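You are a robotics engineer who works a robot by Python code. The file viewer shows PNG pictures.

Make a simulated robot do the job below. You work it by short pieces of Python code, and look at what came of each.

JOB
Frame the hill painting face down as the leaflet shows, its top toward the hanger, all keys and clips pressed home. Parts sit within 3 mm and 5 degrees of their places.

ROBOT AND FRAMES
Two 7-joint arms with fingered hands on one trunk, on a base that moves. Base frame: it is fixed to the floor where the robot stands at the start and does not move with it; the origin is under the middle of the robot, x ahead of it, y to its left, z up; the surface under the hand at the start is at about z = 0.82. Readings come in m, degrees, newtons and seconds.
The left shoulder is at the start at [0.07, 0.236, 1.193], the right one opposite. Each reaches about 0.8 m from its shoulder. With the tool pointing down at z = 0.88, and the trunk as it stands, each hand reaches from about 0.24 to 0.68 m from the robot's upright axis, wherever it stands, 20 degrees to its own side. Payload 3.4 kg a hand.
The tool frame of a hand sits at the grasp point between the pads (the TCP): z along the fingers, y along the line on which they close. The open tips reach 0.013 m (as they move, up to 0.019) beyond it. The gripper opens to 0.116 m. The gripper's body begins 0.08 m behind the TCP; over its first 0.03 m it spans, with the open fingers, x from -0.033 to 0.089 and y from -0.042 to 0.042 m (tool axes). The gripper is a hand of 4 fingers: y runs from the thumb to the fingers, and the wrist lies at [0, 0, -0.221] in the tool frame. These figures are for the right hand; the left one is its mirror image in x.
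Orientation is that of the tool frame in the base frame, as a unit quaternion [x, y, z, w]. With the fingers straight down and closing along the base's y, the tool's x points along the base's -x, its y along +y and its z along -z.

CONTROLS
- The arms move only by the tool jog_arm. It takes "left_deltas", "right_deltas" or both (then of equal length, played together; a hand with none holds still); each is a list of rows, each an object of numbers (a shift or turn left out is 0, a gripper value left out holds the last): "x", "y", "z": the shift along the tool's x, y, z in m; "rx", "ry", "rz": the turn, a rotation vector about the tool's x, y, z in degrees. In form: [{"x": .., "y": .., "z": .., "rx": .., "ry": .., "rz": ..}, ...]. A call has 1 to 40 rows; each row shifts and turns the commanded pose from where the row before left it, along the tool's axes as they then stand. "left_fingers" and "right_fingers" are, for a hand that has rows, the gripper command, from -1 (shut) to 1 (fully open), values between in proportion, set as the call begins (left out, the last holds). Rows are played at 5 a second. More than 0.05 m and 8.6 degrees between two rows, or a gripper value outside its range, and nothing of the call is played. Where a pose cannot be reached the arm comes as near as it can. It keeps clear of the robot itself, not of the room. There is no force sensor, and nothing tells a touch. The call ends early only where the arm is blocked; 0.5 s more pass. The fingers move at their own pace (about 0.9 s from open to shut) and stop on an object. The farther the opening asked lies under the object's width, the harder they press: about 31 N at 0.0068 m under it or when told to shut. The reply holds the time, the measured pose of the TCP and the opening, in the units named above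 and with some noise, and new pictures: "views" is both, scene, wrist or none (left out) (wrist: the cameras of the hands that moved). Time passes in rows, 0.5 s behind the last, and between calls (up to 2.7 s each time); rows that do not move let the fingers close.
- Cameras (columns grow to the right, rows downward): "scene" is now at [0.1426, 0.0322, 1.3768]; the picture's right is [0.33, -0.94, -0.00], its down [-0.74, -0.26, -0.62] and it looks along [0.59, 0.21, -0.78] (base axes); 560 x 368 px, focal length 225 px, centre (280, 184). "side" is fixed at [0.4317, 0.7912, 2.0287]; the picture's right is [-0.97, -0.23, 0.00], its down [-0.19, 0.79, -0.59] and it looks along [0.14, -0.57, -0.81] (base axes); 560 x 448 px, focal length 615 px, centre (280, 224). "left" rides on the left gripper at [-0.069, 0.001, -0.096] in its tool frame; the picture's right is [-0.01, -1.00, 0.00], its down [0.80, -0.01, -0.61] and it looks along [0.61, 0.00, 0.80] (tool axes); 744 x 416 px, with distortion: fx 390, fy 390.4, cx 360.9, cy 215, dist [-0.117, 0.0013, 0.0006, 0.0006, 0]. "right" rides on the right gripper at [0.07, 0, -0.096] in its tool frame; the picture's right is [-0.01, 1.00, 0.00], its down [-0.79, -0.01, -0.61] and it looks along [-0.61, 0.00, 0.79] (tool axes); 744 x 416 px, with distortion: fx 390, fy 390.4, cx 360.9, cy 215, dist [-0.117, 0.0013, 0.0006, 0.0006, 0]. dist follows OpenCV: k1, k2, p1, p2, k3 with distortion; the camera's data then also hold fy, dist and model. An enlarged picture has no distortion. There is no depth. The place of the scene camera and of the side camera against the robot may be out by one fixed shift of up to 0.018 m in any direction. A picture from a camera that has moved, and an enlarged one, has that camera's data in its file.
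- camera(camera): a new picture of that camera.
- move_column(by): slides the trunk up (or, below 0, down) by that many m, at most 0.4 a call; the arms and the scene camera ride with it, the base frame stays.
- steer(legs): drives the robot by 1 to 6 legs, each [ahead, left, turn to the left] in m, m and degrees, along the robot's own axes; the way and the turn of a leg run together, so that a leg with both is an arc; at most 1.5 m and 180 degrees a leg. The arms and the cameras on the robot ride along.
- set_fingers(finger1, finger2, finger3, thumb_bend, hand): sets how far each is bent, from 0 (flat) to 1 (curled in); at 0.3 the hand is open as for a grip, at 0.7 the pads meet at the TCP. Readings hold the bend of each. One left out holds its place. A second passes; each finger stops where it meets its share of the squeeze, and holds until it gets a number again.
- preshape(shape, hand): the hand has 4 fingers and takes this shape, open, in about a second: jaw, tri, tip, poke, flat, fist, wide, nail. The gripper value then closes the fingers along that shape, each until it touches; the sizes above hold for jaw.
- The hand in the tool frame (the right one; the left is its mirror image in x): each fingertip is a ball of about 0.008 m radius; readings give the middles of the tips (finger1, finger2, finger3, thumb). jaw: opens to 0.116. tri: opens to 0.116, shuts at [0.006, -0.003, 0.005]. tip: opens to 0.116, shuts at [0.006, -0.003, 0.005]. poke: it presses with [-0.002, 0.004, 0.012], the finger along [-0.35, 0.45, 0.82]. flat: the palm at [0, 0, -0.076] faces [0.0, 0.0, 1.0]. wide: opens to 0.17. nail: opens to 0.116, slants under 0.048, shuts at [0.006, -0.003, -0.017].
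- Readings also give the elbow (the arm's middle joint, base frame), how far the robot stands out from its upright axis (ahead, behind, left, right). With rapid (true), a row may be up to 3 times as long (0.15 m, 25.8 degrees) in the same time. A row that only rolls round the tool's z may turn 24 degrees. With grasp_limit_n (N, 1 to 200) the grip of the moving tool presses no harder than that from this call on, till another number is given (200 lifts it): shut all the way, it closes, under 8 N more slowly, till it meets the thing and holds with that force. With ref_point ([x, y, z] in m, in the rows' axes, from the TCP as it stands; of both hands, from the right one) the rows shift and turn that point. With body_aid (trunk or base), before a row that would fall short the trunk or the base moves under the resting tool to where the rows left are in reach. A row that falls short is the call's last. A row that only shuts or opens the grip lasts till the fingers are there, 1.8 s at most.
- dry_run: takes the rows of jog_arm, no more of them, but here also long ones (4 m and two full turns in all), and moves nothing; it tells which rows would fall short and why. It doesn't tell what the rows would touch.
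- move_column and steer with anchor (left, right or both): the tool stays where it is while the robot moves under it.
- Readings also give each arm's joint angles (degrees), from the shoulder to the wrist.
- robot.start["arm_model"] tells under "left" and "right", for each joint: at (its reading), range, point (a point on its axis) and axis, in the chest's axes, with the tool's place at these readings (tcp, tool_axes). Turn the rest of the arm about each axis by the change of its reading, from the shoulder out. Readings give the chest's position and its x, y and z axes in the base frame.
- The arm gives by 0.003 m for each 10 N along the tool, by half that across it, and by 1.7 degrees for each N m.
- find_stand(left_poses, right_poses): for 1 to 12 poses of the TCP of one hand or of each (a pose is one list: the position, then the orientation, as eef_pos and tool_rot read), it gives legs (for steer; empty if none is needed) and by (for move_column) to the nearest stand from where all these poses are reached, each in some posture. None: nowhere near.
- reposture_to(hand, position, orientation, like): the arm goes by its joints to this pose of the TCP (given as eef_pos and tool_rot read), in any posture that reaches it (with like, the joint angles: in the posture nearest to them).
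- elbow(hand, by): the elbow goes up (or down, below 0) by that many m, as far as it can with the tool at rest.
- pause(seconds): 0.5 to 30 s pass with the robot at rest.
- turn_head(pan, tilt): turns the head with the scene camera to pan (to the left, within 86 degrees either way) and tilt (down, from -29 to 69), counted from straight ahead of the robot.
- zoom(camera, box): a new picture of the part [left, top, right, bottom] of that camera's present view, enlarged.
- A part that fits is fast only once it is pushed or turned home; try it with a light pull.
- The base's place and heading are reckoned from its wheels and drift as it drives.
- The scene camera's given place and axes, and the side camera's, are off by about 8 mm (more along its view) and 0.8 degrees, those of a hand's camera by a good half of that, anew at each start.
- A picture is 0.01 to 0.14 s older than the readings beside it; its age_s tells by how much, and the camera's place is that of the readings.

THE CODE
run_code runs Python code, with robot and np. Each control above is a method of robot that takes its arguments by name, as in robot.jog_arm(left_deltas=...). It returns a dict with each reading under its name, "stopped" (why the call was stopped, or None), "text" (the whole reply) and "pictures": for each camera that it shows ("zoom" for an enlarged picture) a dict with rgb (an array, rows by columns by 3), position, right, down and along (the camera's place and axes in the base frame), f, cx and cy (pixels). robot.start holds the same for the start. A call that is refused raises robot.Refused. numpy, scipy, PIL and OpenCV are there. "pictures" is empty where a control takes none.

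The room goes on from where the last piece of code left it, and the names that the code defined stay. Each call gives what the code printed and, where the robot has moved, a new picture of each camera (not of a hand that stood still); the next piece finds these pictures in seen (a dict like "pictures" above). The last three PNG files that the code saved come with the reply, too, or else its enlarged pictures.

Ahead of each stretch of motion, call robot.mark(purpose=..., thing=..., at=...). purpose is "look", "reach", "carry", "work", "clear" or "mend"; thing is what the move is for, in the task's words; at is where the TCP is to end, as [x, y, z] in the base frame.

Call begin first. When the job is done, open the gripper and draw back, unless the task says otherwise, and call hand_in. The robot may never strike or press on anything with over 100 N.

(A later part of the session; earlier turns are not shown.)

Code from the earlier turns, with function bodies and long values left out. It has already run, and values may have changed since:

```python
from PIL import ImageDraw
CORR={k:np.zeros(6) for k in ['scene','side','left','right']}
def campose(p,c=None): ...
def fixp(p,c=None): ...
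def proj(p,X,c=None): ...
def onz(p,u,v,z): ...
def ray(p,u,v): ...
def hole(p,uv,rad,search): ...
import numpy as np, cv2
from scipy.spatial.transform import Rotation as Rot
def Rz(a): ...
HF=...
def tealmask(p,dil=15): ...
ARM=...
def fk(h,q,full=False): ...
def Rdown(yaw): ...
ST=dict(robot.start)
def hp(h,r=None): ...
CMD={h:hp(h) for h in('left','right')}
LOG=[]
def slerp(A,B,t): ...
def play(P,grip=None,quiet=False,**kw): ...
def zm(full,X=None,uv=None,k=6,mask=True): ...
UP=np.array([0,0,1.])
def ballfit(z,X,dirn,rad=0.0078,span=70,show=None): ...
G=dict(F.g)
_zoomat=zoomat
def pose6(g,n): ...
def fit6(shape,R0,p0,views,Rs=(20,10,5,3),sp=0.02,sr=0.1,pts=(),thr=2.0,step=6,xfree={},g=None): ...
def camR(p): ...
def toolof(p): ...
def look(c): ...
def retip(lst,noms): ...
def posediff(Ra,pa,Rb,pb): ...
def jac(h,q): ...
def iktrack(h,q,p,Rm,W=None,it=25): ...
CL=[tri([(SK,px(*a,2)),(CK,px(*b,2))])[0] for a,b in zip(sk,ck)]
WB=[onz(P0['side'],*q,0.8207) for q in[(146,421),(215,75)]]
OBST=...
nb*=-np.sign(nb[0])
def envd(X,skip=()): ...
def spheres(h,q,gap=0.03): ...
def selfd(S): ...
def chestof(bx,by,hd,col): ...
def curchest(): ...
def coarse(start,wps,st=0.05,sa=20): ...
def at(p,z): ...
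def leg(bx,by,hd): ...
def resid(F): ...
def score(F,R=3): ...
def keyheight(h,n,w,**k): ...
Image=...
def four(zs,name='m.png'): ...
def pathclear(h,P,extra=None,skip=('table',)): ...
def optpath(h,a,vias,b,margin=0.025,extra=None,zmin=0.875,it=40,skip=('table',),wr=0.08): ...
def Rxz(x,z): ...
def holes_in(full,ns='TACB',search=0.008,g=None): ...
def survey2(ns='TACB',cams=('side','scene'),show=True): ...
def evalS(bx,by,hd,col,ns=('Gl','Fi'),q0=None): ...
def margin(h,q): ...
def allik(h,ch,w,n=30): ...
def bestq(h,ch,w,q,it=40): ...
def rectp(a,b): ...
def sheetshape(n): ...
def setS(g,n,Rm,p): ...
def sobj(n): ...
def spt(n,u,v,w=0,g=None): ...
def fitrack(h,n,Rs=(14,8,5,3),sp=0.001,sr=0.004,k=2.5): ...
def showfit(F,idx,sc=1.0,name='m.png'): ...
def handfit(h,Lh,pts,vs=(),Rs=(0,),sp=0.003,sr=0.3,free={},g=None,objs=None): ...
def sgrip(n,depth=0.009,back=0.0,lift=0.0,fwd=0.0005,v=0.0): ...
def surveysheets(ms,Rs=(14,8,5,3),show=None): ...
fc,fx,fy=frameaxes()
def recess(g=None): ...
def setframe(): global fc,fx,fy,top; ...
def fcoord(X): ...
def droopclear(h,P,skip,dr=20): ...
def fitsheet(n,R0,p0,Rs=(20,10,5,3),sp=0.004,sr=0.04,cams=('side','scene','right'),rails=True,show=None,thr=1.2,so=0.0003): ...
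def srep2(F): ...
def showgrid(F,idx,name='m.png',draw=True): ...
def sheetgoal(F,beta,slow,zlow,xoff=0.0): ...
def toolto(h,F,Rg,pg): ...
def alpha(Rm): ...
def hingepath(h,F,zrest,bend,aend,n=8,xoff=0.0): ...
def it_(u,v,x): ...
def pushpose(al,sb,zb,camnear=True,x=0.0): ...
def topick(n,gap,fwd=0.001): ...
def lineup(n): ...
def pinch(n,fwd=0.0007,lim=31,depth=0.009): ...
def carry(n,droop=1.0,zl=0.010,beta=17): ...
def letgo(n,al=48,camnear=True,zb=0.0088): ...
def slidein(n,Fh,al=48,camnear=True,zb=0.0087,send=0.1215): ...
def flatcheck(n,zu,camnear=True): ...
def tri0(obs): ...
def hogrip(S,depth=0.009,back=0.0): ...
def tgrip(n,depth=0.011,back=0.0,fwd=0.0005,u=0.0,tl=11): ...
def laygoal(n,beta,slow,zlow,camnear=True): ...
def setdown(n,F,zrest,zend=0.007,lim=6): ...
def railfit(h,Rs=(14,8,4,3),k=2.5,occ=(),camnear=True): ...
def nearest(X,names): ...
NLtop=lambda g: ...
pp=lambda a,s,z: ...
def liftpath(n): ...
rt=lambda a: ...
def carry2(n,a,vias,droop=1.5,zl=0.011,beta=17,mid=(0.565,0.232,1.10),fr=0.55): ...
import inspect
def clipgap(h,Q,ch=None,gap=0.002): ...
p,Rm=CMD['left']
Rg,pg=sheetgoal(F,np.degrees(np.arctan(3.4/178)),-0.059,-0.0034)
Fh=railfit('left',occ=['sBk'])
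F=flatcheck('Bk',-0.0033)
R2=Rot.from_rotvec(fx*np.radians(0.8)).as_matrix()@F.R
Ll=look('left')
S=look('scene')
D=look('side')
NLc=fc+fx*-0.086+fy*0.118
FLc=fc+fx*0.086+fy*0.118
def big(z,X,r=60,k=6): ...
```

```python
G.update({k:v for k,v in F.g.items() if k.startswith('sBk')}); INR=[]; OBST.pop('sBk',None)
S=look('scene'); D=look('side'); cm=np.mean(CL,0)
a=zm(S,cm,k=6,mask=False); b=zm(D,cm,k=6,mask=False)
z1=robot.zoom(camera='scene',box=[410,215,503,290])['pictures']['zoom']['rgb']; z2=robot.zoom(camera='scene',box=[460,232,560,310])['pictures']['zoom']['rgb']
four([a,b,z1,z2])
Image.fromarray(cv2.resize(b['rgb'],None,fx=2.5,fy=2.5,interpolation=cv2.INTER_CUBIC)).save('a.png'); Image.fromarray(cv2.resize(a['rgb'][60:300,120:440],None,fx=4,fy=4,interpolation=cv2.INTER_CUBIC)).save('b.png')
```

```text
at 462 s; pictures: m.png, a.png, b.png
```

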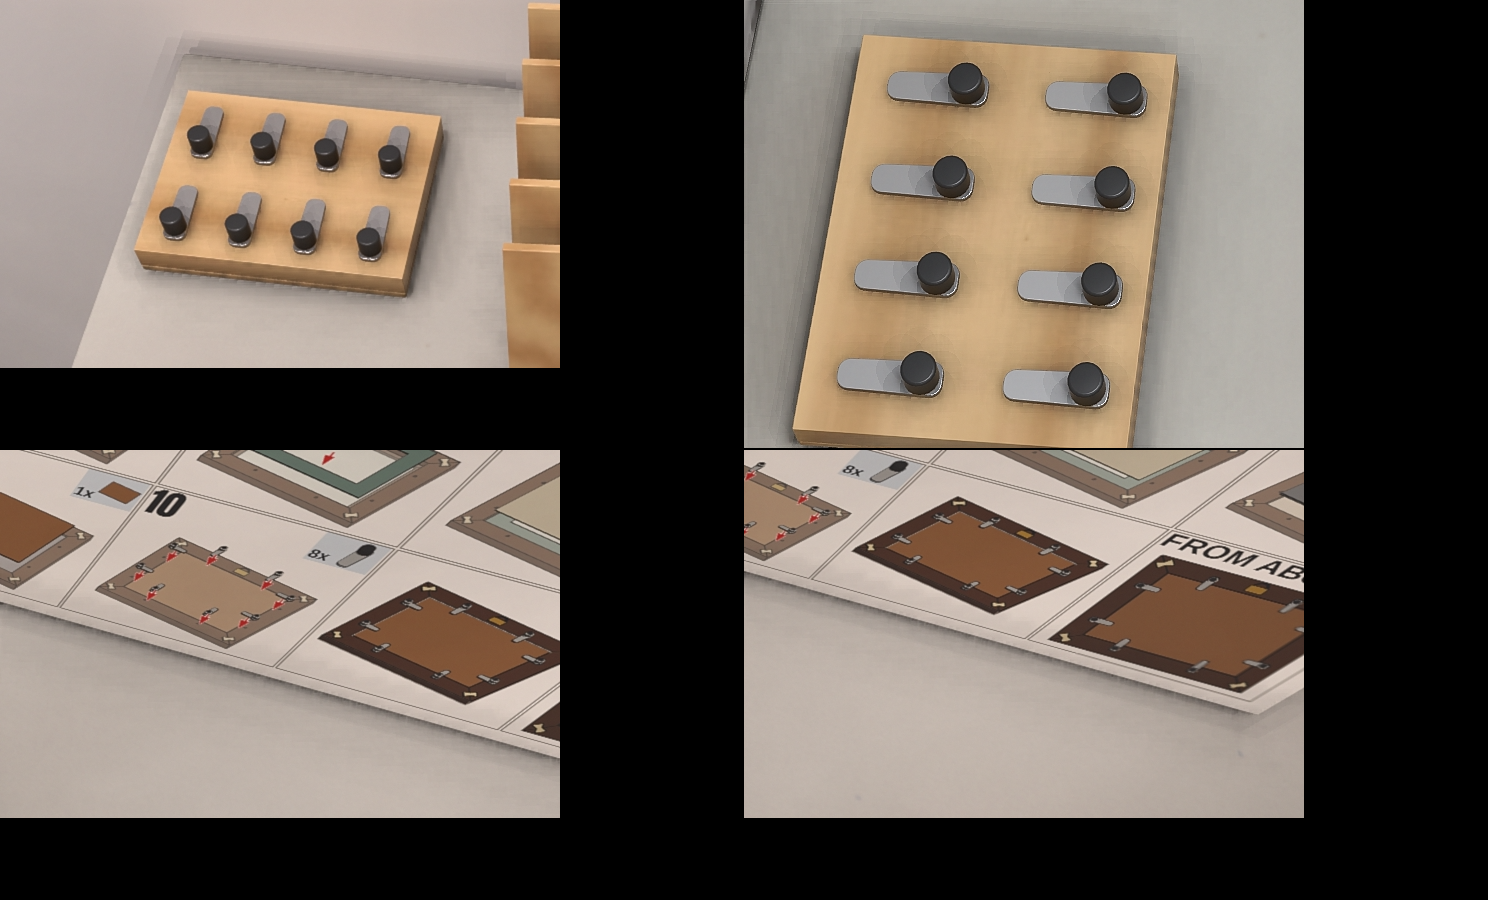

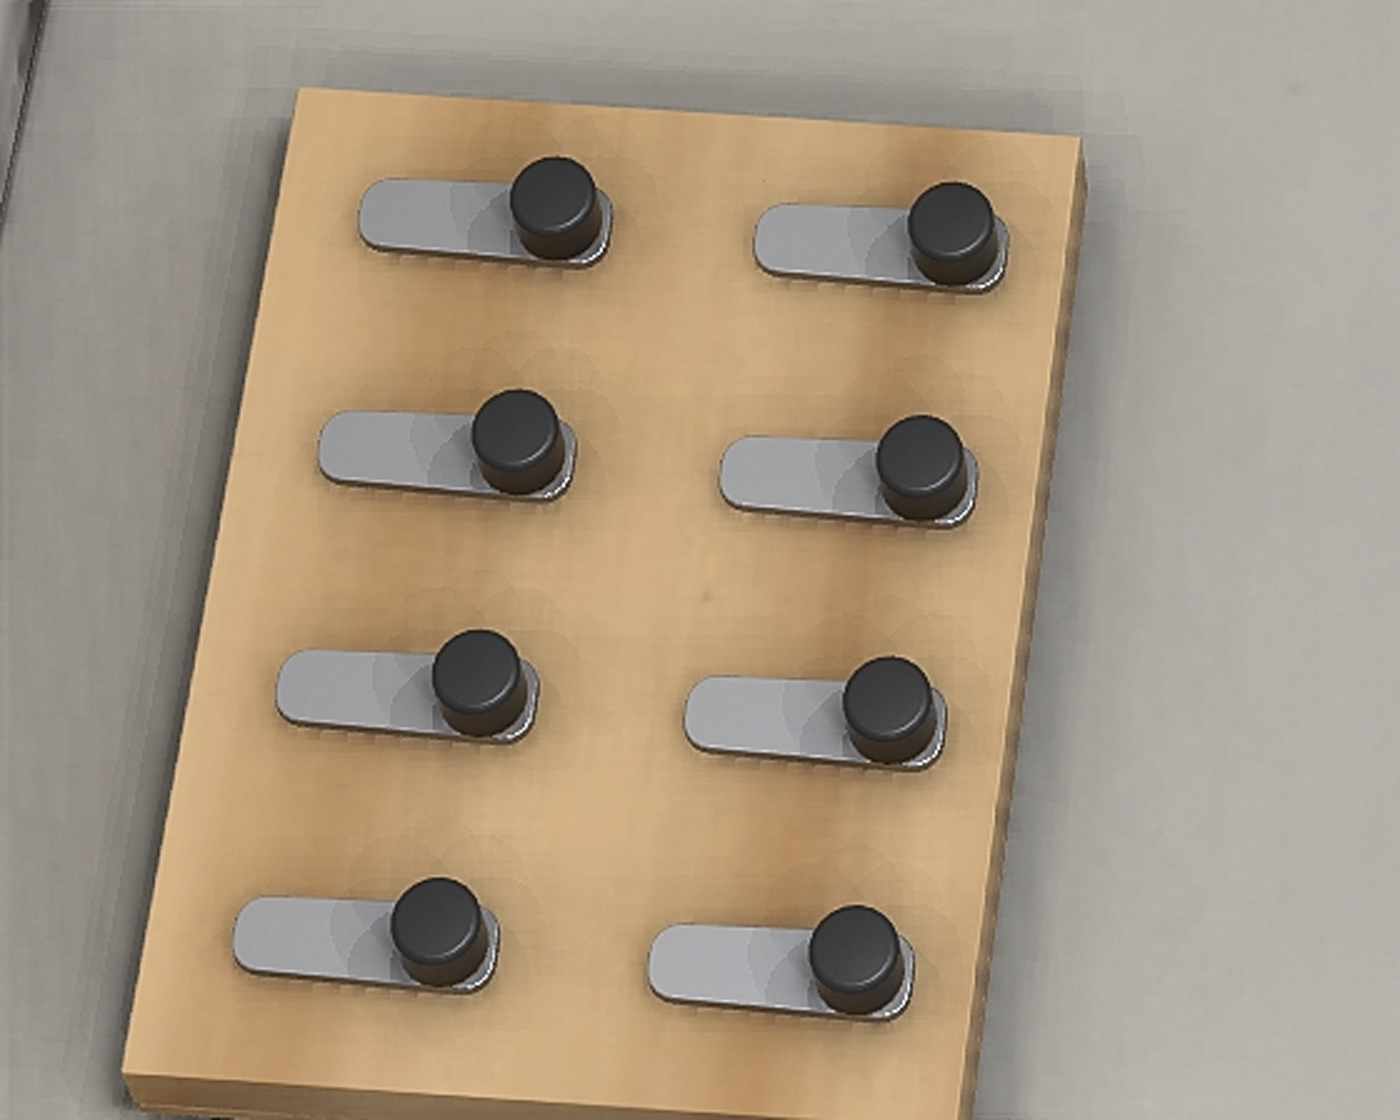

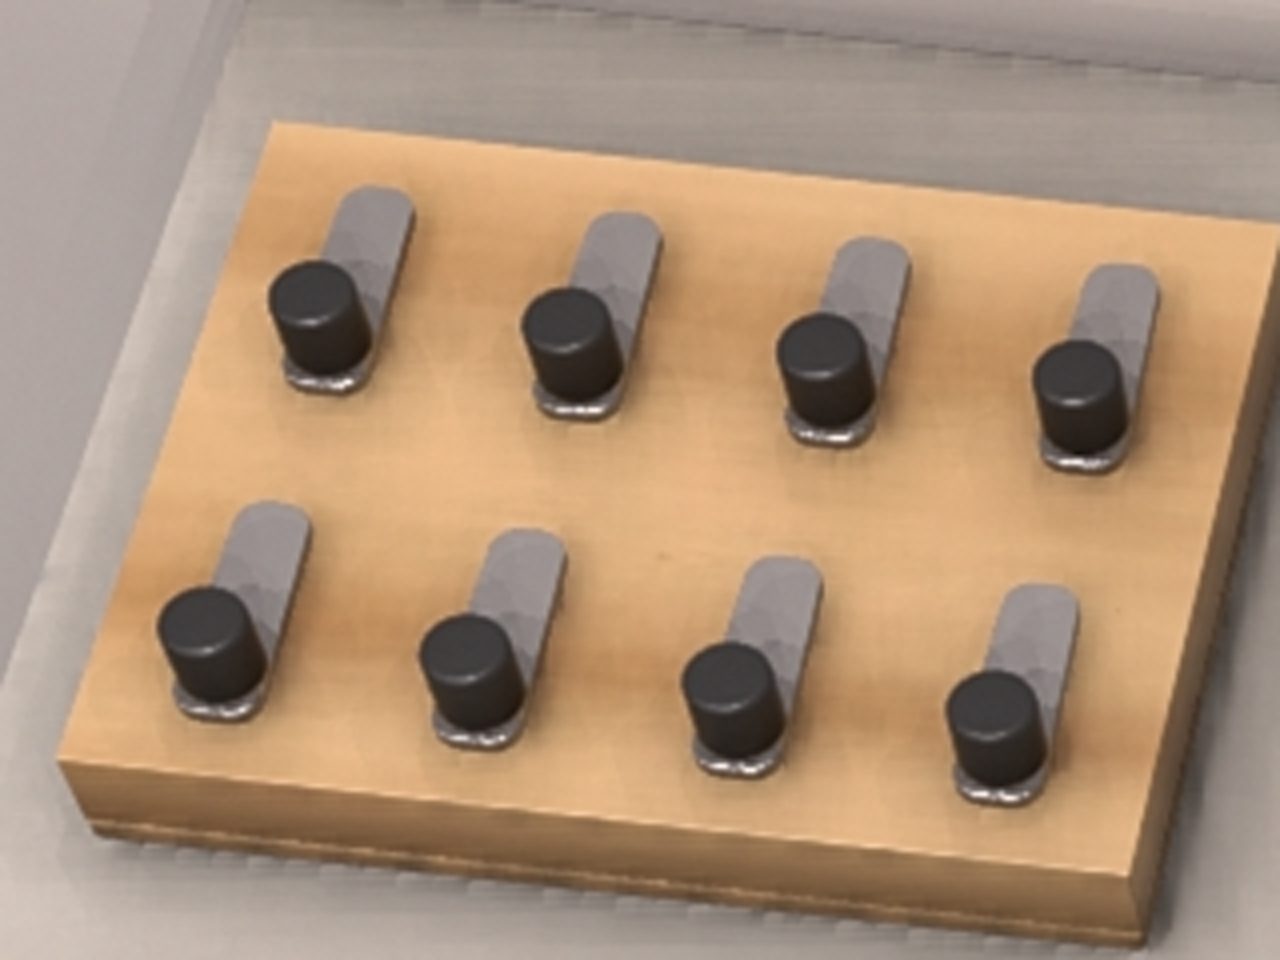

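```python
import types
fs=[(k,v) for k,v in globals().items() if isinstance(v,types.FunctionType)]
print([k for k,_ in fs])
import os; print(os.listdir('.'))
print({h:ARM[h]['rng'].tolist() for h in ARM})
print(ST.keys())
```

```text
['save', 'Z', 'ray0', 'onz0', 'proj0', 'least_squares', 'campose', 'fixp', 'proj', 'onz', 'ray', 'cam', 'zoomat', 'blob', 'crop', 'montage', 'light', 'hole', 'findhole', 'px', 'height', 'Rz', 'fan', 'prism_tris', 'rail_poly', 'rail_edges', 'rail_tris', 'key_poly', 'prism_edges', 'visible', 'search_edges', 'tiny', 'pose', 'tf', 'railobj', 'holefn', 'keyobj', 'setrail', 'setcorr', 'tealmask', 'railpt', 'keyinit', 'keyseg', 'keyguess', 'fk', 'tri', 'ZZ', 'vline', 'ony', 'rotm', 'Rdown', 'pq', 'hp', 'tips', 'drawballs', 'ang', 'slerp', 'dense', 'timed', 'torows', 'plan', 'upd', 'resync', 'err', 'show', 'gv', 'play', 'go', 'grip', 'dry', 'mark', 'look', 'zm', 'ballfit', 'addtip', 'noisefree', 'bundle', 'fitobj', 'rep', '_zoomat', 'fkb', 'pose6', 'fit6', 'railshape', 'sethold', 'toolfor', 'slotpose', 'orth', 'camR', 'toolof', 'retip', 'heldworld', 'nf', 'posediff', 'measure_rail', 'corr_move', 'setpose', 'jac', 'iktrack', 'swivel', 'unit', 'boxd', 'framebox', 'envd', 'spheres', 'selfd', 'chestof', 'curchest', 'sim', 'srep', 'corner', 'coarse', 'at', 'evalstand', 'leg', 'applyDR', 'drp', 'holeobs', 'drift', 'bw', 'truetool', 'fix', 'inhand_rail', 'heldclear', 'railpts', 'armgap', 'toolg', 'heldg', 'fitheld', 'accept', 'resid', 'survey', 'joints', 'adjDR', 'nearpose', 'heldvsrobot', 'micro', 'score', 'shift', 'fitheld2', 'framespots', 'take', 'jrep', 'between', 'gripfor', 'handspots', 'shiftrail', 'resurvey', 'fit_frame', 'take6', 'keyc', 'locate', 'pinchpose', 'inhand', 'hrep', 'keygoal', 'pickkey', 'pinchkey', 'slotedges', 'measure_key', 'keytool',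 'keystep', 'survey_side', 'halfslots', 'keyends', 'endstep', 'mk', 'column', 'untilt', 'keyinslot', 'takekey', 'FC', 'presspose', 'keyheight', 'f', 'four', 'cr', 'keyvs', 'gam', 'cg', 'liftC', 'set6', 'fitFR', 'tiltR', 'minimize', 'handS', 'pathclear', 'interp', 'optpath', 'wdesc', 'pinchpose2', 'pinchkey2', 'onplane', 'rk', 'intool', 'frameaxes', 'Rxz', 'sidepose', 'laypose', 'sheetpath', 'keypose', 'qat', 'holes_in', 'fstate', 'pairgap', 'quiet', 'mk2', 'survey2', 'pj', 'keyto', 'survey3', 'K', 'keyroll', 'faceV', 'cpose', 'ppose', 'evalS', 'detail', 'margin', 'allik', 'bestq', 'score_', 'sqpose', 'tonow', 'repost', 'rectp', 'sheetshape', 'setS', 'sobj', 'spt', 'fitrack', 'showfit', 'handfit', 'sgrip', 'surveysheets', 'recess', 'setframe', 'fcoord', 'droopclear', 'fitsheet', 'srep2', 'showgrid', 'sheetgoal', 'toolto', 'alpha', 'hingepath', 'it_', 'pushpose', 'railfit', 'topick', 'lineup', 'pinch', 'laygoal', 'carry', 'setdown', 'letgo', 'slidein', 'flatcheck', 'tri0', 'tgrip', 'hogrip', 'nearest', 'NLtop', 'pp', 'liftpath', 'carry2', 'rt', 'clipgap', 'big']
['now.json', '.link', 't.png', 'lib3.py', '.new', 'a.png', 'lib4.py', '.mark', 'c.png', '.shown', 'all.png', 'lib2.py', 'printed.txt', 'pics', 'lib1.py', 'm.png', 'b.png']
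{'left': [[-66.0, 170.0], [-23.0, 147.0], [-147.0, 147.0], [2.0, 144.0], [-164.0, 164.0], [-115.0, 115.0], [-172.0, 172.0]], 'right': [[-66.0, 170.0], [-23.0, 147.0], [-147.0, 147.0], [2.0, 144.0], [-164.0, 164.0], [-115.0, 115.0], [-172.0, 172.0]]}
dict_keys(['stopped', 'text', 'time_s', 'left_eef_pos', 'left_tool_rot', 'left_finger_gap', 'left_shape', 'left_bend', 'left_fingertips', 'left_joint angles', 'left_elbow', 'right_eef_pos', 'right_tool_rot', 'right_finger_gap', 'right_shape', 'right_bend', 'right_fingertips', 'right_joint angles', 'right_elbow', 'trunk travel left (down, up)', 'robot x, y, heading', 'stands out', 'chest position', 'chest axes', 'head pan, tilt', 'pictures', 'arm_model', "left joints allow a turn about the tool's z of", "right joints allow a turn about the tool's z of"])
at 462 s; pictures: none, as the robot has not moved
```

```python
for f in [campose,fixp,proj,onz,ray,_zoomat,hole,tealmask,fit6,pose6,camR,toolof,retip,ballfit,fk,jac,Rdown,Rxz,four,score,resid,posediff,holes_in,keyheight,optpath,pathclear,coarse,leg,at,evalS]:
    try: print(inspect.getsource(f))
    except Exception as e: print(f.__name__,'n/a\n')
seenk=set()
for L in LOG:
    for h in('left','right'):
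        k=(h,L[h+'_shape'])
        if k not in seenk or (L[h+'_shape']!='jaw'): seenk.add(k); print(L['time_s'],k,L[h+'_finger_gap'],L[h+'_bend'],L[h+'_fingertips'])
print(CORR)
```

```text
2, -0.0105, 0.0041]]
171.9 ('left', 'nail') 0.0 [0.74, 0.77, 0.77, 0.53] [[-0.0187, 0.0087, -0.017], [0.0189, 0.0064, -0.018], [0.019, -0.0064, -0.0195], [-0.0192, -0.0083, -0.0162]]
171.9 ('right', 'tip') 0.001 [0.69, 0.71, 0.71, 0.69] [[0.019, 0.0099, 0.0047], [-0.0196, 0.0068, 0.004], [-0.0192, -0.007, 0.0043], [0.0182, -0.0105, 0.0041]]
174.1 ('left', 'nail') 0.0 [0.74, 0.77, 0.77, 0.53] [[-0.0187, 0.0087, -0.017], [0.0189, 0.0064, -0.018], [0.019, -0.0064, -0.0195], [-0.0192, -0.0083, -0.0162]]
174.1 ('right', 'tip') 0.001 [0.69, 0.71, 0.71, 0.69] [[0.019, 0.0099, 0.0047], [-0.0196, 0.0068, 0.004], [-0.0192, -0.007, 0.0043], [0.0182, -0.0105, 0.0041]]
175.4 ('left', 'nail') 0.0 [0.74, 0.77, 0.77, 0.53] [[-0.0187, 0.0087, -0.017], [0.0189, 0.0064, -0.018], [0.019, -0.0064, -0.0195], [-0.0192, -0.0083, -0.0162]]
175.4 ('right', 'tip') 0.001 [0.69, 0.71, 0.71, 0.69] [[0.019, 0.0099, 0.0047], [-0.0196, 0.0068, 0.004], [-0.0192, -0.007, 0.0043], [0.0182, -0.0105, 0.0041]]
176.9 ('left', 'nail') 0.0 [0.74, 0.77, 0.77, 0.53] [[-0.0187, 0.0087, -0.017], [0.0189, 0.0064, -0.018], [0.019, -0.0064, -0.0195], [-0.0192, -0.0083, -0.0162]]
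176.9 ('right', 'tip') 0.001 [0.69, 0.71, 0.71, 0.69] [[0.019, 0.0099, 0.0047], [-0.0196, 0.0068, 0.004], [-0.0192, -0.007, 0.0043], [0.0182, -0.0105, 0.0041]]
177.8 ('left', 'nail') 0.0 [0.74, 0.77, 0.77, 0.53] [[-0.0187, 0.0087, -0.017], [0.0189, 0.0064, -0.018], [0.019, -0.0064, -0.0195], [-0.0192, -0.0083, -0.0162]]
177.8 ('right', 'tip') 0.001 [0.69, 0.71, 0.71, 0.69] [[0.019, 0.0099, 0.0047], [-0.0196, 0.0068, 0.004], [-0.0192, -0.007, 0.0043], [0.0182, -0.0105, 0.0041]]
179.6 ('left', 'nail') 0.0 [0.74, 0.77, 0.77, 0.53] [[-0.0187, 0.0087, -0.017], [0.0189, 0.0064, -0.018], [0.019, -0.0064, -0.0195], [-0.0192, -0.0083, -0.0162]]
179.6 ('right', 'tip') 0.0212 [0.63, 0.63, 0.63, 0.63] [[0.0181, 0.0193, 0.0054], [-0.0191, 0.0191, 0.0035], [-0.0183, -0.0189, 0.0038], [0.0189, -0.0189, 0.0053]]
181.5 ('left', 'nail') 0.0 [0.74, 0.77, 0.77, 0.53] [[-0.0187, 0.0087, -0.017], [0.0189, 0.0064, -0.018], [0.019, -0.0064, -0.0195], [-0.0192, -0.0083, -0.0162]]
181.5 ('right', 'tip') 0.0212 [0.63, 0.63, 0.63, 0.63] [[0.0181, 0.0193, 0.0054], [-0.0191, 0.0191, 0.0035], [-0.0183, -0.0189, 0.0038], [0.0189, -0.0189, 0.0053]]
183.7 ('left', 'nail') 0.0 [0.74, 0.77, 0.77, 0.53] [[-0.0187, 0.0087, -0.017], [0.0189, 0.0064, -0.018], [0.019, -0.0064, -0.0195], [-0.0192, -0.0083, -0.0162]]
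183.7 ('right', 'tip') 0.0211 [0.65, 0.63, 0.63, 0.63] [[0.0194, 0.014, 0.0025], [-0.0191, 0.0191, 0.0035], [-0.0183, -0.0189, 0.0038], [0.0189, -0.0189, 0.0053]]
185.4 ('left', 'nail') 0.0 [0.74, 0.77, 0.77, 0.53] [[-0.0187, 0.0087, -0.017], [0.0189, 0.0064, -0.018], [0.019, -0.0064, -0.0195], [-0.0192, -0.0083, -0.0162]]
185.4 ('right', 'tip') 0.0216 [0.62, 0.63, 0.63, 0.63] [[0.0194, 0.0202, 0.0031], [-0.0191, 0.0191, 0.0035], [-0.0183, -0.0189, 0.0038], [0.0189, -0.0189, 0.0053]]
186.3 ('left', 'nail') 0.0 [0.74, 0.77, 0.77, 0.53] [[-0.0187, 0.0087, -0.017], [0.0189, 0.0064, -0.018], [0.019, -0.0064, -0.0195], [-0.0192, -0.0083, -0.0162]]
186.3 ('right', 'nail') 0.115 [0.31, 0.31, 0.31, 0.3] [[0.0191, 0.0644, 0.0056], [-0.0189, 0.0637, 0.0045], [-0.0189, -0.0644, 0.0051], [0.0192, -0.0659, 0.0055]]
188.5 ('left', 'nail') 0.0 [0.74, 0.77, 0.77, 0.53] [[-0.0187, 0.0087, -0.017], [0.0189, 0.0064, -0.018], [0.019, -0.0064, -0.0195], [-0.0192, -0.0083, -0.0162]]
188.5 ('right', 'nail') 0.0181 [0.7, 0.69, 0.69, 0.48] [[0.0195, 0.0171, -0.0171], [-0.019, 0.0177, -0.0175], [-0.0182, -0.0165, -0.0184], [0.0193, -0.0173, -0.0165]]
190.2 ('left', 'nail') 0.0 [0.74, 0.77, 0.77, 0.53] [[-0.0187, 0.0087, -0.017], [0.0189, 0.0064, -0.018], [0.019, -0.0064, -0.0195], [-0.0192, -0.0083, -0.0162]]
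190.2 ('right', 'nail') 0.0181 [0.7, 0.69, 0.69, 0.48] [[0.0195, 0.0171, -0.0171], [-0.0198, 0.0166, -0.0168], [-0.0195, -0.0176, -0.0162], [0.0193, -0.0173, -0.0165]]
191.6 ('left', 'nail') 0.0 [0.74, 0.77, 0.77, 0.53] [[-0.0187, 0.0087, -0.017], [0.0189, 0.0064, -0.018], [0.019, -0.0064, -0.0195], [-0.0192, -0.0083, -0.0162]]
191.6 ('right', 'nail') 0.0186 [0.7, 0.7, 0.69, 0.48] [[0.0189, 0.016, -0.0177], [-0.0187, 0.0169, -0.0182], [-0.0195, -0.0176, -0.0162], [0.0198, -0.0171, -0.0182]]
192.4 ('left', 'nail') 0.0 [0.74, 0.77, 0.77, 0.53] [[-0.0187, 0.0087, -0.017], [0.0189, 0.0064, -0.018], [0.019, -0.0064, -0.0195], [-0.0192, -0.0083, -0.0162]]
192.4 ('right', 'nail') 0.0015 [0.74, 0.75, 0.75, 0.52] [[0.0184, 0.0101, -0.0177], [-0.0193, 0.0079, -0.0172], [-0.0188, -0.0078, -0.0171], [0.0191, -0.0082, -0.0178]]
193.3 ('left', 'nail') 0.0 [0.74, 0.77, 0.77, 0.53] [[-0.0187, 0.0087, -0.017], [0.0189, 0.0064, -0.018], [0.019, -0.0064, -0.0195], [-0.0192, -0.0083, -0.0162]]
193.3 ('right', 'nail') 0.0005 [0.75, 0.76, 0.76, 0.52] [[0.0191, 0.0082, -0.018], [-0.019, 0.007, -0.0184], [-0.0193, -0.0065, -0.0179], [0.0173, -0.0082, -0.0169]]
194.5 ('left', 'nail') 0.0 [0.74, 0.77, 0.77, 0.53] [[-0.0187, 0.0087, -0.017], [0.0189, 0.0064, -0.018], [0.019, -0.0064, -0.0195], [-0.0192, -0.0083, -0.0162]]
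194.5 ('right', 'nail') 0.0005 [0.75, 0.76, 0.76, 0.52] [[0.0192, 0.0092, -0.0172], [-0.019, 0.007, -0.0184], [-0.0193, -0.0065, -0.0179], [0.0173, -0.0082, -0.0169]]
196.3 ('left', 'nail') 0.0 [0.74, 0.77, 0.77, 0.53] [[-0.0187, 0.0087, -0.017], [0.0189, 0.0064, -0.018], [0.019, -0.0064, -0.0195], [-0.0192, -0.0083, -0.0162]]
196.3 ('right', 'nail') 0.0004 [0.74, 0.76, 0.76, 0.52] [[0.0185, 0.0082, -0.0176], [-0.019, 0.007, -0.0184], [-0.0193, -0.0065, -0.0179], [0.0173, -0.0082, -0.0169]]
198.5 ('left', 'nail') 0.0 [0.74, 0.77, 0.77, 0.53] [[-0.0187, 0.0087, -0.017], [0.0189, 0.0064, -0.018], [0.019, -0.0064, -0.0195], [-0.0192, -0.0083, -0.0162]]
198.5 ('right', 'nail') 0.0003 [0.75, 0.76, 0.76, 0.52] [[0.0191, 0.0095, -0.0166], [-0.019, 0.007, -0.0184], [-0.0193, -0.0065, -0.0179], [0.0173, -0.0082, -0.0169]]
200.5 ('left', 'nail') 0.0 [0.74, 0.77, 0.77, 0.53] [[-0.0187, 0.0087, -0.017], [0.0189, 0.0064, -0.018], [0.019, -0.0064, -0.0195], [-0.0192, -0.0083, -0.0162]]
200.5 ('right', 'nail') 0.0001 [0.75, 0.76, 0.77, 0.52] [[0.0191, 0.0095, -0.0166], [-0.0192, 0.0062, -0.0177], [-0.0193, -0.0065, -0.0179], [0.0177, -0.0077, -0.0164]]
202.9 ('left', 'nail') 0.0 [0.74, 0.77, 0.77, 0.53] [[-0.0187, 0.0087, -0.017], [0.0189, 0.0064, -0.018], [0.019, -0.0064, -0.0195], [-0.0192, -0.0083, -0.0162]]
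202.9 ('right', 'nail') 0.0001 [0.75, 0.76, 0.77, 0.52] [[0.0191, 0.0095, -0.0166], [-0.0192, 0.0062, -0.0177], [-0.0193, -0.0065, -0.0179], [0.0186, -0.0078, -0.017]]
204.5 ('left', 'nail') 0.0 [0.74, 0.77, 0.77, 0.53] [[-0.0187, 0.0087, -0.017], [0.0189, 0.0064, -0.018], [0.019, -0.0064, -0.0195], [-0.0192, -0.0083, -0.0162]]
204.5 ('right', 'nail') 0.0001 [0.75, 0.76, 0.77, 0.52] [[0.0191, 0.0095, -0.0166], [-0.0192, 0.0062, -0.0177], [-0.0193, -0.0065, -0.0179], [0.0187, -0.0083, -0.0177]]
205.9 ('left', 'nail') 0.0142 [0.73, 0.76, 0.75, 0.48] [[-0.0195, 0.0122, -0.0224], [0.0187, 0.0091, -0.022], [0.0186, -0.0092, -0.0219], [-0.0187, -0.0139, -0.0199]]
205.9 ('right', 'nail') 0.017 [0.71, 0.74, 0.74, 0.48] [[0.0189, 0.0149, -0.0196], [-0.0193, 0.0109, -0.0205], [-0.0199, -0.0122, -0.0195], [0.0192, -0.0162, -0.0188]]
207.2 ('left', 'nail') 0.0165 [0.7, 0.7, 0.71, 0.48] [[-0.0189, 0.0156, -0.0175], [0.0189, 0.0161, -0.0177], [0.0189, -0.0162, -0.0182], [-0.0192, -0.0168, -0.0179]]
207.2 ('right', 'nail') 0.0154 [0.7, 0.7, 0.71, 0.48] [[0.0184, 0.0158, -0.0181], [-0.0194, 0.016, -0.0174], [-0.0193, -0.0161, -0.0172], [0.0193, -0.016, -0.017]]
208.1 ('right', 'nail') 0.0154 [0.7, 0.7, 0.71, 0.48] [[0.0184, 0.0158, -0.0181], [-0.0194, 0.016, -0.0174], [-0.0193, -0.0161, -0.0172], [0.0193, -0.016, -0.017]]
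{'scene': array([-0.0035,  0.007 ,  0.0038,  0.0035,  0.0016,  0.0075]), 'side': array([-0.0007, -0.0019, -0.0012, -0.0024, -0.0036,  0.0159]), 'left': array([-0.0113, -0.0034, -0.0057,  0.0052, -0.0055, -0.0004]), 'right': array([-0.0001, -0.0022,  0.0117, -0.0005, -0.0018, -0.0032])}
at 462 s; pictures: none, as the robot has not moved
```

```python
sn={}
for L in LOG:
    for h in('left','right'):
        if L[h+'_shape'] in('jaw','tip','tri','poke'):
            sn[(L[h+'_shape'],h,round(L[h+'_bend'][0]*20)/20)]=(L['time_s'],L[h+'_bend'],L[h+'_fingertips'])
for k in sorted(sn): print(k,sn[k])
```

```text
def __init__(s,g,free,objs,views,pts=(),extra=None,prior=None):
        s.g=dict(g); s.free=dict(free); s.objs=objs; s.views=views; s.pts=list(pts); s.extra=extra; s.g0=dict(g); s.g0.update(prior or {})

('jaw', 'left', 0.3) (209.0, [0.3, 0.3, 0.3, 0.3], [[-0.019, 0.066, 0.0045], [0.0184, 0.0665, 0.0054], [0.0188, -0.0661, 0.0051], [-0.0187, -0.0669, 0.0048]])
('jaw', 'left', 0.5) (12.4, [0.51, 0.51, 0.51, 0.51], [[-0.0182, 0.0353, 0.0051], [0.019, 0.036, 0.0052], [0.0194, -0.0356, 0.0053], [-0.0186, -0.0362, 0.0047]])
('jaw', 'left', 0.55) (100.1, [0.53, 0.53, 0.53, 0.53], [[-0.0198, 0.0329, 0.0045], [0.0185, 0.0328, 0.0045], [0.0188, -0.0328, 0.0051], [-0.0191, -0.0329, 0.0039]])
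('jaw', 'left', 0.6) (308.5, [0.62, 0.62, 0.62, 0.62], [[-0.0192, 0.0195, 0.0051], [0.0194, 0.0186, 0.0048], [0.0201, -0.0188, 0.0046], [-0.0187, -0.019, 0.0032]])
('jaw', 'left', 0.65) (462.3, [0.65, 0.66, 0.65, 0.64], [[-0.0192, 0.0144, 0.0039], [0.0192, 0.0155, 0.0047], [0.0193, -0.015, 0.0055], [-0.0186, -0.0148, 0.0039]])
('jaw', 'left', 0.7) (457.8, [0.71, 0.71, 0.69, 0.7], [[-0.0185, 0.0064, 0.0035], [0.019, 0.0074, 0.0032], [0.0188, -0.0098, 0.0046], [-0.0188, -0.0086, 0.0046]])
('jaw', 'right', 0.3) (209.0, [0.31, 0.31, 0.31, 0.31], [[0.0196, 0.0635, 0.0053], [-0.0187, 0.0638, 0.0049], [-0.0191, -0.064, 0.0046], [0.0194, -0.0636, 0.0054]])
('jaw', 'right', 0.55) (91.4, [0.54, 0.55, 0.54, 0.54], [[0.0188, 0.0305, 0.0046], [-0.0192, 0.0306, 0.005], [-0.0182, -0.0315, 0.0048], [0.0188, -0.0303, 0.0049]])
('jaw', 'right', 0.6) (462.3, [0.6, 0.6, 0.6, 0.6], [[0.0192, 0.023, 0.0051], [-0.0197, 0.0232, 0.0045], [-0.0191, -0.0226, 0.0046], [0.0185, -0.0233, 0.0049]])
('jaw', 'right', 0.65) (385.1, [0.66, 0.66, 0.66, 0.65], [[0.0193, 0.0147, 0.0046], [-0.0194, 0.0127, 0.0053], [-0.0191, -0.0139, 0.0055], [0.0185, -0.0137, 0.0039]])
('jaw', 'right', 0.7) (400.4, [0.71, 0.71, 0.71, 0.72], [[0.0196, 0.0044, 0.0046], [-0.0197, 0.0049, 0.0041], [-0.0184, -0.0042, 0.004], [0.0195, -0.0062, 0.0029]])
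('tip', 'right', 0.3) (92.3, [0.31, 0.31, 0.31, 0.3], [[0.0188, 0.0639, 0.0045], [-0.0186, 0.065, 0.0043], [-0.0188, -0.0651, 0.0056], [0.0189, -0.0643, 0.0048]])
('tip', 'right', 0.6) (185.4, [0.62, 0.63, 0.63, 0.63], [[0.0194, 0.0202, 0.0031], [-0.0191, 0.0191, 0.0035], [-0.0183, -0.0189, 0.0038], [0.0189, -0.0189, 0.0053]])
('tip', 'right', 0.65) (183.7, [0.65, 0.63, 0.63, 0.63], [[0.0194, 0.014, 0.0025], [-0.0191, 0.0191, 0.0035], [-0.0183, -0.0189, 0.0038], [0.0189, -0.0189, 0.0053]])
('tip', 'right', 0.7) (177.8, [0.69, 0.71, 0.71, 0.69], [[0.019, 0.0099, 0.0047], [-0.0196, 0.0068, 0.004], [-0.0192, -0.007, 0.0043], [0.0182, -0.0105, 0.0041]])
at 462 s; pictures: none, as the robot has not moved
```

```python
print(LOG[0]['left_joint angles'],ST['left_joint angles'],ST['right_joint angles'],ST['stands out'],ST['trunk travel left (down, up)'],ST['robot x, y, heading'])
for k in ['T1','T2','A1','A2','B1','B2','C1','C2']: print(k,HF[k](G).round(4),fcoord(HF[k](G)))
print({k:(v[0].round(3),v[2]) for k,v in OBST.items()},WB,nb)
TDIR={'T':184.37,'B':4.37,'A':-85.63,'C':94.37}
def cgrip(X,tdir,phi,tau,sx,hb=0.0105):
    """X: point on the surface under the knob axis. tool +x at phi from the tongue; lean tau toward the active pair"""
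    R0=Rdown(tdir+phi+180); Rm=R0@Rot.from_rotvec([0,-np.sign(sx)*np.radians(tau),0]).as_matrix()
    return X+UP*hb-Rm@[sx,0,0.005],Rm
w=cgrip(at(CL[4],0.836),10,0,20,-0.019); print(w[0],w[1].round(2),[ (w[0]+w[1]@[s,0,0.005]).round(4) for s in(-0.019,0.019)])
ch=curchest()
for q in sorted(allik('left',ch,w,n=24),key=lambda q:q[2]): print(q.round(0))
```

```text
[61.5, 84.9, -75.6, 125.8, -100.7, 80.2, -38.7] [-42.8, 18.0, 15.5, 133.7, 70.9, -83.8, -80.9] [114.7, 48.9, -90.7, 110.8, 112.0, -100.6, -135.5] [0.474, 0.263, 0.391, 0.486] [-0.737, 0.203] [np.float64(0.16045424222667404), np.float64(0.028486543530494696), np.float64(-4.359382576522175)]
T1 [0.5161 0.132  0.8402] [98.2 60.1  0. ]
T2 [0.5252 0.0123 0.8402] [ 98.2 -59.9   0. ]
A1 [0.365  0.1885 0.8402] [-48.2 128.    0. ]
A2 [0.4607 0.1958 0.8402] [ 47.8 127.9   0. ]
B1 [ 0.3294 -0.0028  0.8402] [-98.2 -60.1   0. ]
B2 [0.3202 0.1168 0.8402] [-98.2  59.9   0. ]
C1 [ 0.4803 -0.0593  0.8402] [  48.  -127.9    0. ]
C2 [ 0.3846 -0.0667  0.8402] [ -48. -128.    0.]
{'leaf': (array([ 0.521, -0.333,  0.955]), array([0.2105, 0.1493, 0.003 ])), 'leafback': (array([ 0.607, -0.337,  0.936]), array([0.1325, 0.1152, 0.003 ])), 'dP': (array([0.625, 0.097, 0.892]), array([0.099 , 0.0615, 0.002 ])), 'dGl': (array([0.657, 0.107, 0.892]), array([0.099 , 0.0615, 0.002 ])), 'dBk': (array([0.69 , 0.114, 0.892]), array([0.099 , 0.0615, 0.002 ])), 'dM': (array([0.723, 0.122, 0.892]), array([0.099 , 0.0615, 0.002 ])), 'dFi': (array([0.756, 0.13 , 0.891]), array([0.099 , 0.0615, 0.002 ]))} [array([0.7857, 0.4579, 0.8207]), array([ 0.9562, -0.5435,  0.8207])] [-0.9858 -0.1679  0.    ]
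[0.6936 0.2996 0.8577] [[ 0.93  0.17  0.34]
 [ 0.16 -0.98  0.06]
 [ 0.34  0.   -0.94]] [array([0.6777, 0.2968, 0.8465]), array([0.7129, 0.303 , 0.8595])]
[  65.   62.  -89.  102. -125.   62.  154.]
[  62.   62.  -85.  102. -126.   63.  153.]
[ 56.  61. -78. 101.  53. -66. -29.]
[  53.   61.  -74.  102. -128.   67.  150.]
[  49.   60.  -69.  102. -129.   68.  149.]
[ 40.  58. -58. 101.  47. -71. -34.]
[  30.   53.  -44.  102. -137.   76.  141.]
[ 21.  45. -30. 101.  36. -82. -46.]
[ 18.  42. -25. 101.  32. -84. -49.]
[ 18.  41. -24. 101.  32. -85. -50.]
[ 17.  40. -23. 101.  31. -85. -51.]
[ 13.  28. -11. 101.  21. -90. -61.]
[-62. 147.  16. 101.  76. -25.  -2.]
[-62. 147.  16. 101.  76. -25.  -2.]
[-66. 139.  25. 101.  72. -33.  -7.]
[-66. 139.  25. 101.  72. -33.  -7.]
at 462 s; pictures: none, as the robot has not moved
```

```python
import time
HN=['T1','T2','A1','A2','B1','B2','C1','C2']
def evalq(q,ch,gap=0.008):
    c,C=ch; S=spheres('left',q,gap); X=S[:,:3]@C.T+c; D={k:(d-S[:,3]) for k,d in envd(X).items()}; D['table']=np.delete(D['table'],[15,17,19,21])
    k=min(D,key=lambda k:D[k].min()); return margin('left',q)[[0,1,2,4,5,6]].min(),q[3],selfd(S),D[k].min(),k
def solve(ch,w,q0):
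    c,C=ch; q,e=iktrack('left',q0,C.T@(w[0]-c),C.T@w[1],it=40); q,e=bestq('left',ch,w,q,it=16); return q,e
def yawq(ch,wa,qa,wb,dyaw,n=5):
    """track from wa to wb turning by dyaw about z"""
    c,C=ch; q=qa
    for t in np.linspace(0,1,n+1)[1:]:
        Rr=Rz(np.radians(dyaw)*t)@slerp(wa[1],Rz(-np.radians(dyaw))@wb[1],t); q,e=iktrack('left',q,C.T@(wa[0]+(wb[0]-wa[0])*t-c),C.T@Rr,it=8)
    return solve(ch,wb,q)
DY={'T':[174.37-0,-185.63],'B':[-5.63],'A':[-95.63],'C':[84.37]}
t0=time.time()
for st in [(0.05,0.03,-25,0.12),(0.05,0.03,-5,0.12),(0.09,0.03,-15,0.2),(0.09,0.03,-30,0.2)]:
    ch=chestof(*st); print('STAND',st)
    for i in(0,3,7):
        w=cgrip(at(CL[i],0.836),10,0,15,-0.019); q,e=solve(ch,w,[20,40,-25,90,30,-84,-50]); print('  pick',i,round(e,4),q.round(0),np.round(evalq(q,ch)[:4],3),evalq(q,ch)[4])
    for k in HN:
        for dy in DY[k[0]]:
            wb=cgrip(HF[k](G),TDIR[k[0]],0,15,-0.019); q2,e=yawq(ch,w,q,wb,dy); print('  ',k,dy,round(e,4),q2.round(0),np.round(evalq(q2,ch)[:4],3),evalq(q2,ch)[4])
print(time.time()-t0)
```

```text
STAND (0.05, 0.03, -25, 0.12)
  pick 0 0.0 [ 34.  54. -42.  54.  59. -58. -61.] [57.039 54.21   0.211  0.019] dFi
  pick 3 0.0 [ 27.  60. -36.  48.  70. -54. -76.] [61.265 47.821  0.213  0.033] wall
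  pick 7 0.0 [  4.  71. -28.  71.  71. -49. -61.] [66.129 70.947  0.196  0.052] table
   T1 174.37 0.0 [ 11.  48. -32.  98.  59. -92. 146.] [23.132 98.483  0.174  0.   ] dP
   T1 -185.63 0.0 [  88.   56. -133.   98.   99.  -51. -206.] [-33.739  98.48    0.174   0.   ] dP
   T2 174.37 0.0 [  22.   24.  -33.   85.   44. -101.  148.] [14.271 85.053  0.193  0.02 ] dP
   T2 -185.63 0.0 [  79.   37. -119.   85.  100.  -58. -198.] [-26.127  85.049   0.192   0.02 ] dP
   A1 -95.63 0.0 [-25.  88. -38. 134.  34. -37. -85.] [ 41.017 134.042   0.119   0.057] table
   A2 -95.63 0.0 [ -12.   83.  -34.  120.   62.  -41. -113.] [ 53.515 120.004   0.146   0.057] table
   B1 -5.63 0.0 [  1.  28. -60. 122.  -0. -99.   2.] [ 16.347 122.129   0.044   0.057] table
   B2 -5.63 0.0 [-18.  53. -50. 137.   0. -85.   6.] [ 29.836 137.21    0.033   0.057] table
   C1 84.37 0.0 [  33.   16.  -57.   82.   33. -105.   79.] [10.135 82.2    0.173  0.003] leaf
   C2 84.37 0.0 [  21.   12.  -57.   95.   23. -112.   86.] [ 3.226 95.17   0.112  0.051] leaf
STAND (0.05, 0.03, -5, 0.12)
  pick 0 0.0231 [ 58.  14. -36.  18.  34. -58. -77.] [36.635 18.     0.233  0.021] dFi
  pick 3 0.024 [ 56.  23. -32.  18.  39. -58. -89.] [45.756 18.     0.23   0.053] wall
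  pick 7 0.0 [ 45.  40. -51.  49.  56. -59. -71.] [55.587 48.649  0.217  0.052] table
   T1 174.37 0.0 [ 33.  20. -47.  76.  48. -99. 136.] [15.834 76.128  0.203  0.   ] dP
   T1 -185.63 0.0 [  80.   25. -122.   76.  105.  -61. -215.] [-43.12   76.122   0.203   0.   ] dP
   T2 174.37 0.0 [ 42.  -1. -49.  54.  41. -96. 139.] [19.37  54.347  0.17   0.02 ] dP
   T2 -185.63 0.0 [  69.    5. -106.   54.   97.  -71. -212.] [-40.268  54.34    0.219   0.02 ] dP
   A1 -95.63 0.0 [  22.   63.  -68.  124.   49.  -59. -111.] [ 55.681 123.876   0.145   0.057] table
   A2 -95.63 0.0 [  37.   56.  -71.  106.   63.  -60. -123.] [ 48.69  106.21    0.166   0.057] table
   B1 -5.63 0.0 [ 29.  17. -85. 109.  16. -95.   5.] [ 19.823 108.779   0.05    0.057] table
   B2 -5.63 0.0 [ 14.  41. -74. 127.  10. -89.  -4.] [ 25.905 127.134   0.035   0.057] table
   C1 84.37 0.0 [ 45. -12. -70.  51.  33. -96.  68.] [11.015 50.76   0.136  0.003] leaf
   C2 84.37 0.0 [  33.   -7.  -71.   73.   26. -106.   78.] [ 9.156 73.054  0.088  0.051] leaf
STAND (0.09, 0.03, -15, 0.2)
  pick 0 0.0 [ 41.  30. -45.  30.  50. -49. -70.] [53.24  30.294  0.226  0.019] dFi
  pick 3 0.0 [ 40.  35. -35.  21.  57. -46. -90.] [57.963 20.794  0.227  0.033] wall
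  pick 7 0.0 [ 24.  53. -47.  57.  60. -45. -64.] [69.828 57.321  0.209  0.052] table
   T1 174.37 0.0 [ 14.  29. -38.  83.  43. -89. 137.] [26.356 82.663  0.194  0.   ] dP
   T1 -185.63 0.0 [  73.   35. -129.   83.   98.  -46. -207.] [-35.08   82.657   0.194   0.   ] dP
   T2 174.37 0.0 [ 24.   8. -40.  65.  33. -90. 140.] [25.456 65.316  0.148  0.02 ] dP
   T2 -185.63 0.0 [  66.   17. -118.   65.   98.  -55. -204.] [-31.598  65.309   0.213   0.02 ] dP
   A1 -95.63 0.0 [  3.  66. -68. 118.  30. -42. -98.] [ 68.762 117.931   0.141   0.057] table
   A2 -95.63 0.0 [  16.   63.  -68.  106.   52.  -43. -116.] [ 56.171 105.612   0.165   0.057] table
   B1 -5.63 0.0 [  3.  19. -71. 103.  -6. -86.   1.] [ 29.417 102.525   0.025   0.057] table
   B2 -5.63 0.0 [ -9.  42. -65. 118.  -7. -77.   2.] [ 38.437 118.136   0.032   0.057] table
   C1 84.37 0.0 [ 32.  -1. -66.  59.  26. -91.  74.] [21.804 58.66   0.117  0.003] leaf
   C2 84.37 0.0 [ 19.  -1. -65.  74.  14. -98.  81.] [17.252 73.522  0.061  0.051] leaf
STAND (0.09, 0.03, -30, 0.2)
  pick 0 0.0 [ 18.  56. -40.  55.  62. -45. -57.] [70.441 54.657  0.21   0.019] dFi
  pick 3 0.0 [  8.  59. -29.  45.  75. -41. -78.] [73.824 45.402  0.214  0.033] wall
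  pick 7 0.0 [-17.  63. -12.  67.  65. -39. -63.] [48.621 66.988  0.199  0.052] table
   T1 174.37 0.0 [-11.  27.  -7.  96.  36. -92. 133.] [23.062 95.605  0.18   0.   ] dP
   T1 -185.63 0.0 [  77.   54. -138.   96.   93.  -36. -199.] [-27.456  95.603   0.177   0.   ] dP
   T2 174.37 0.0 [  4.  11. -14.  84.  23. -96. 136.] [19.251 83.728  0.139  0.02 ] dP
   T2 -185.63 0.0 [  71.   37. -127.   84.   97.  -44. -193.] [-21.188  83.723   0.193   0.02 ] dP
   A1 -95.63 0.0 [-30.  74. -46. 122.  13. -33. -75.] [ 36.149 121.545   0.146   0.057] table
   A2 -95.63 0.0 [ -18.   76.  -44.  112.   44.  -30. -101.] [ 47.686 112.101   0.155   0.057] table
   B1 -5.63 0.0 [-19.  19. -49. 110. -18. -83.  -2.] [ 32.189 110.272   0.019   0.057] table
   B2 -5.63 0.0 [-34.  42. -44. 122. -15. -72.   7.] [ 32.408 122.338   0.04    0.057] table
   C1 84.37 0.0 [ 12.   6. -37.  79.   7. -99.  69.] [16.319 78.834  0.105  0.003] leaf
   C2 84.37 0.0 [  -2.    1.  -39.   88.   -5. -101.   73.] [13.735 88.399  0.044  0.051] leaf
2.9331345558166504
at 462 s; pictures: none, as the robot has not moved
```

```python
prev=None
for L in LOG:
    s=np.round(L['robot x, y, heading'],2)
    if prev is None or np.abs(s-prev).max()>0.015 and (np.abs(s-prev)[:2].max()>0.012 or abs(s[2]-prev[2])>1): print(L['time_s'],s,L['stands out'],L['chest position'][2]); prev=s
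print([l for l in ST['text'].split('\n') if 'stands out' in l])
D=look('side'); z=robot.zoom(camera='side',box=[340,220,560,448])['pictures']['zoom']['rgb']
Image.fromarray(cv2.resize(z,None,fx=2,fy=2)).save('a.png')
im=Image.fromarray(D['rgb']).resize((1120,896)); d=ImageDraw.Draw(im)
for X in [(0.05,0.51,0),(0.05,0.51,0.3),(0.272,0.308,0),(0.272,0.308,0.4)]:
    u,v=proj(D,np.array(X))[0]*2; d.ellipse([u-4,v-4,u+4,v+4],outline='red'); print(X,u/2,v/2)
im.save('b.png')
```

```text
2.8 [-0.  0.  0.] [0.46, 0.263, 0.573, 0.374] 1.194
29.3 [ 0.17 -0.11 26.7 ] [0.454, 0.263, 0.536, 0.374] 1.3332
316.7 [ 0.16  0.03 -3.46] [0.488, 0.263, 0.548, 0.492] 1.3899
['stands out: [0.474, 0.263, 0.391, 0.486]']
(0.05, 0.51, 0) 436.83955445460913 596.6570181571836
(0.05, 0.51, 0.3) 462.29156683548104 584.4621963612244
(0.272, 0.308, 0) 369.6418935056264 501.68340755574263
(0.272, 0.308, 0.4) 388.16574563363565 466.35031164862187
at 462 s; pictures: a.png, b.png
```

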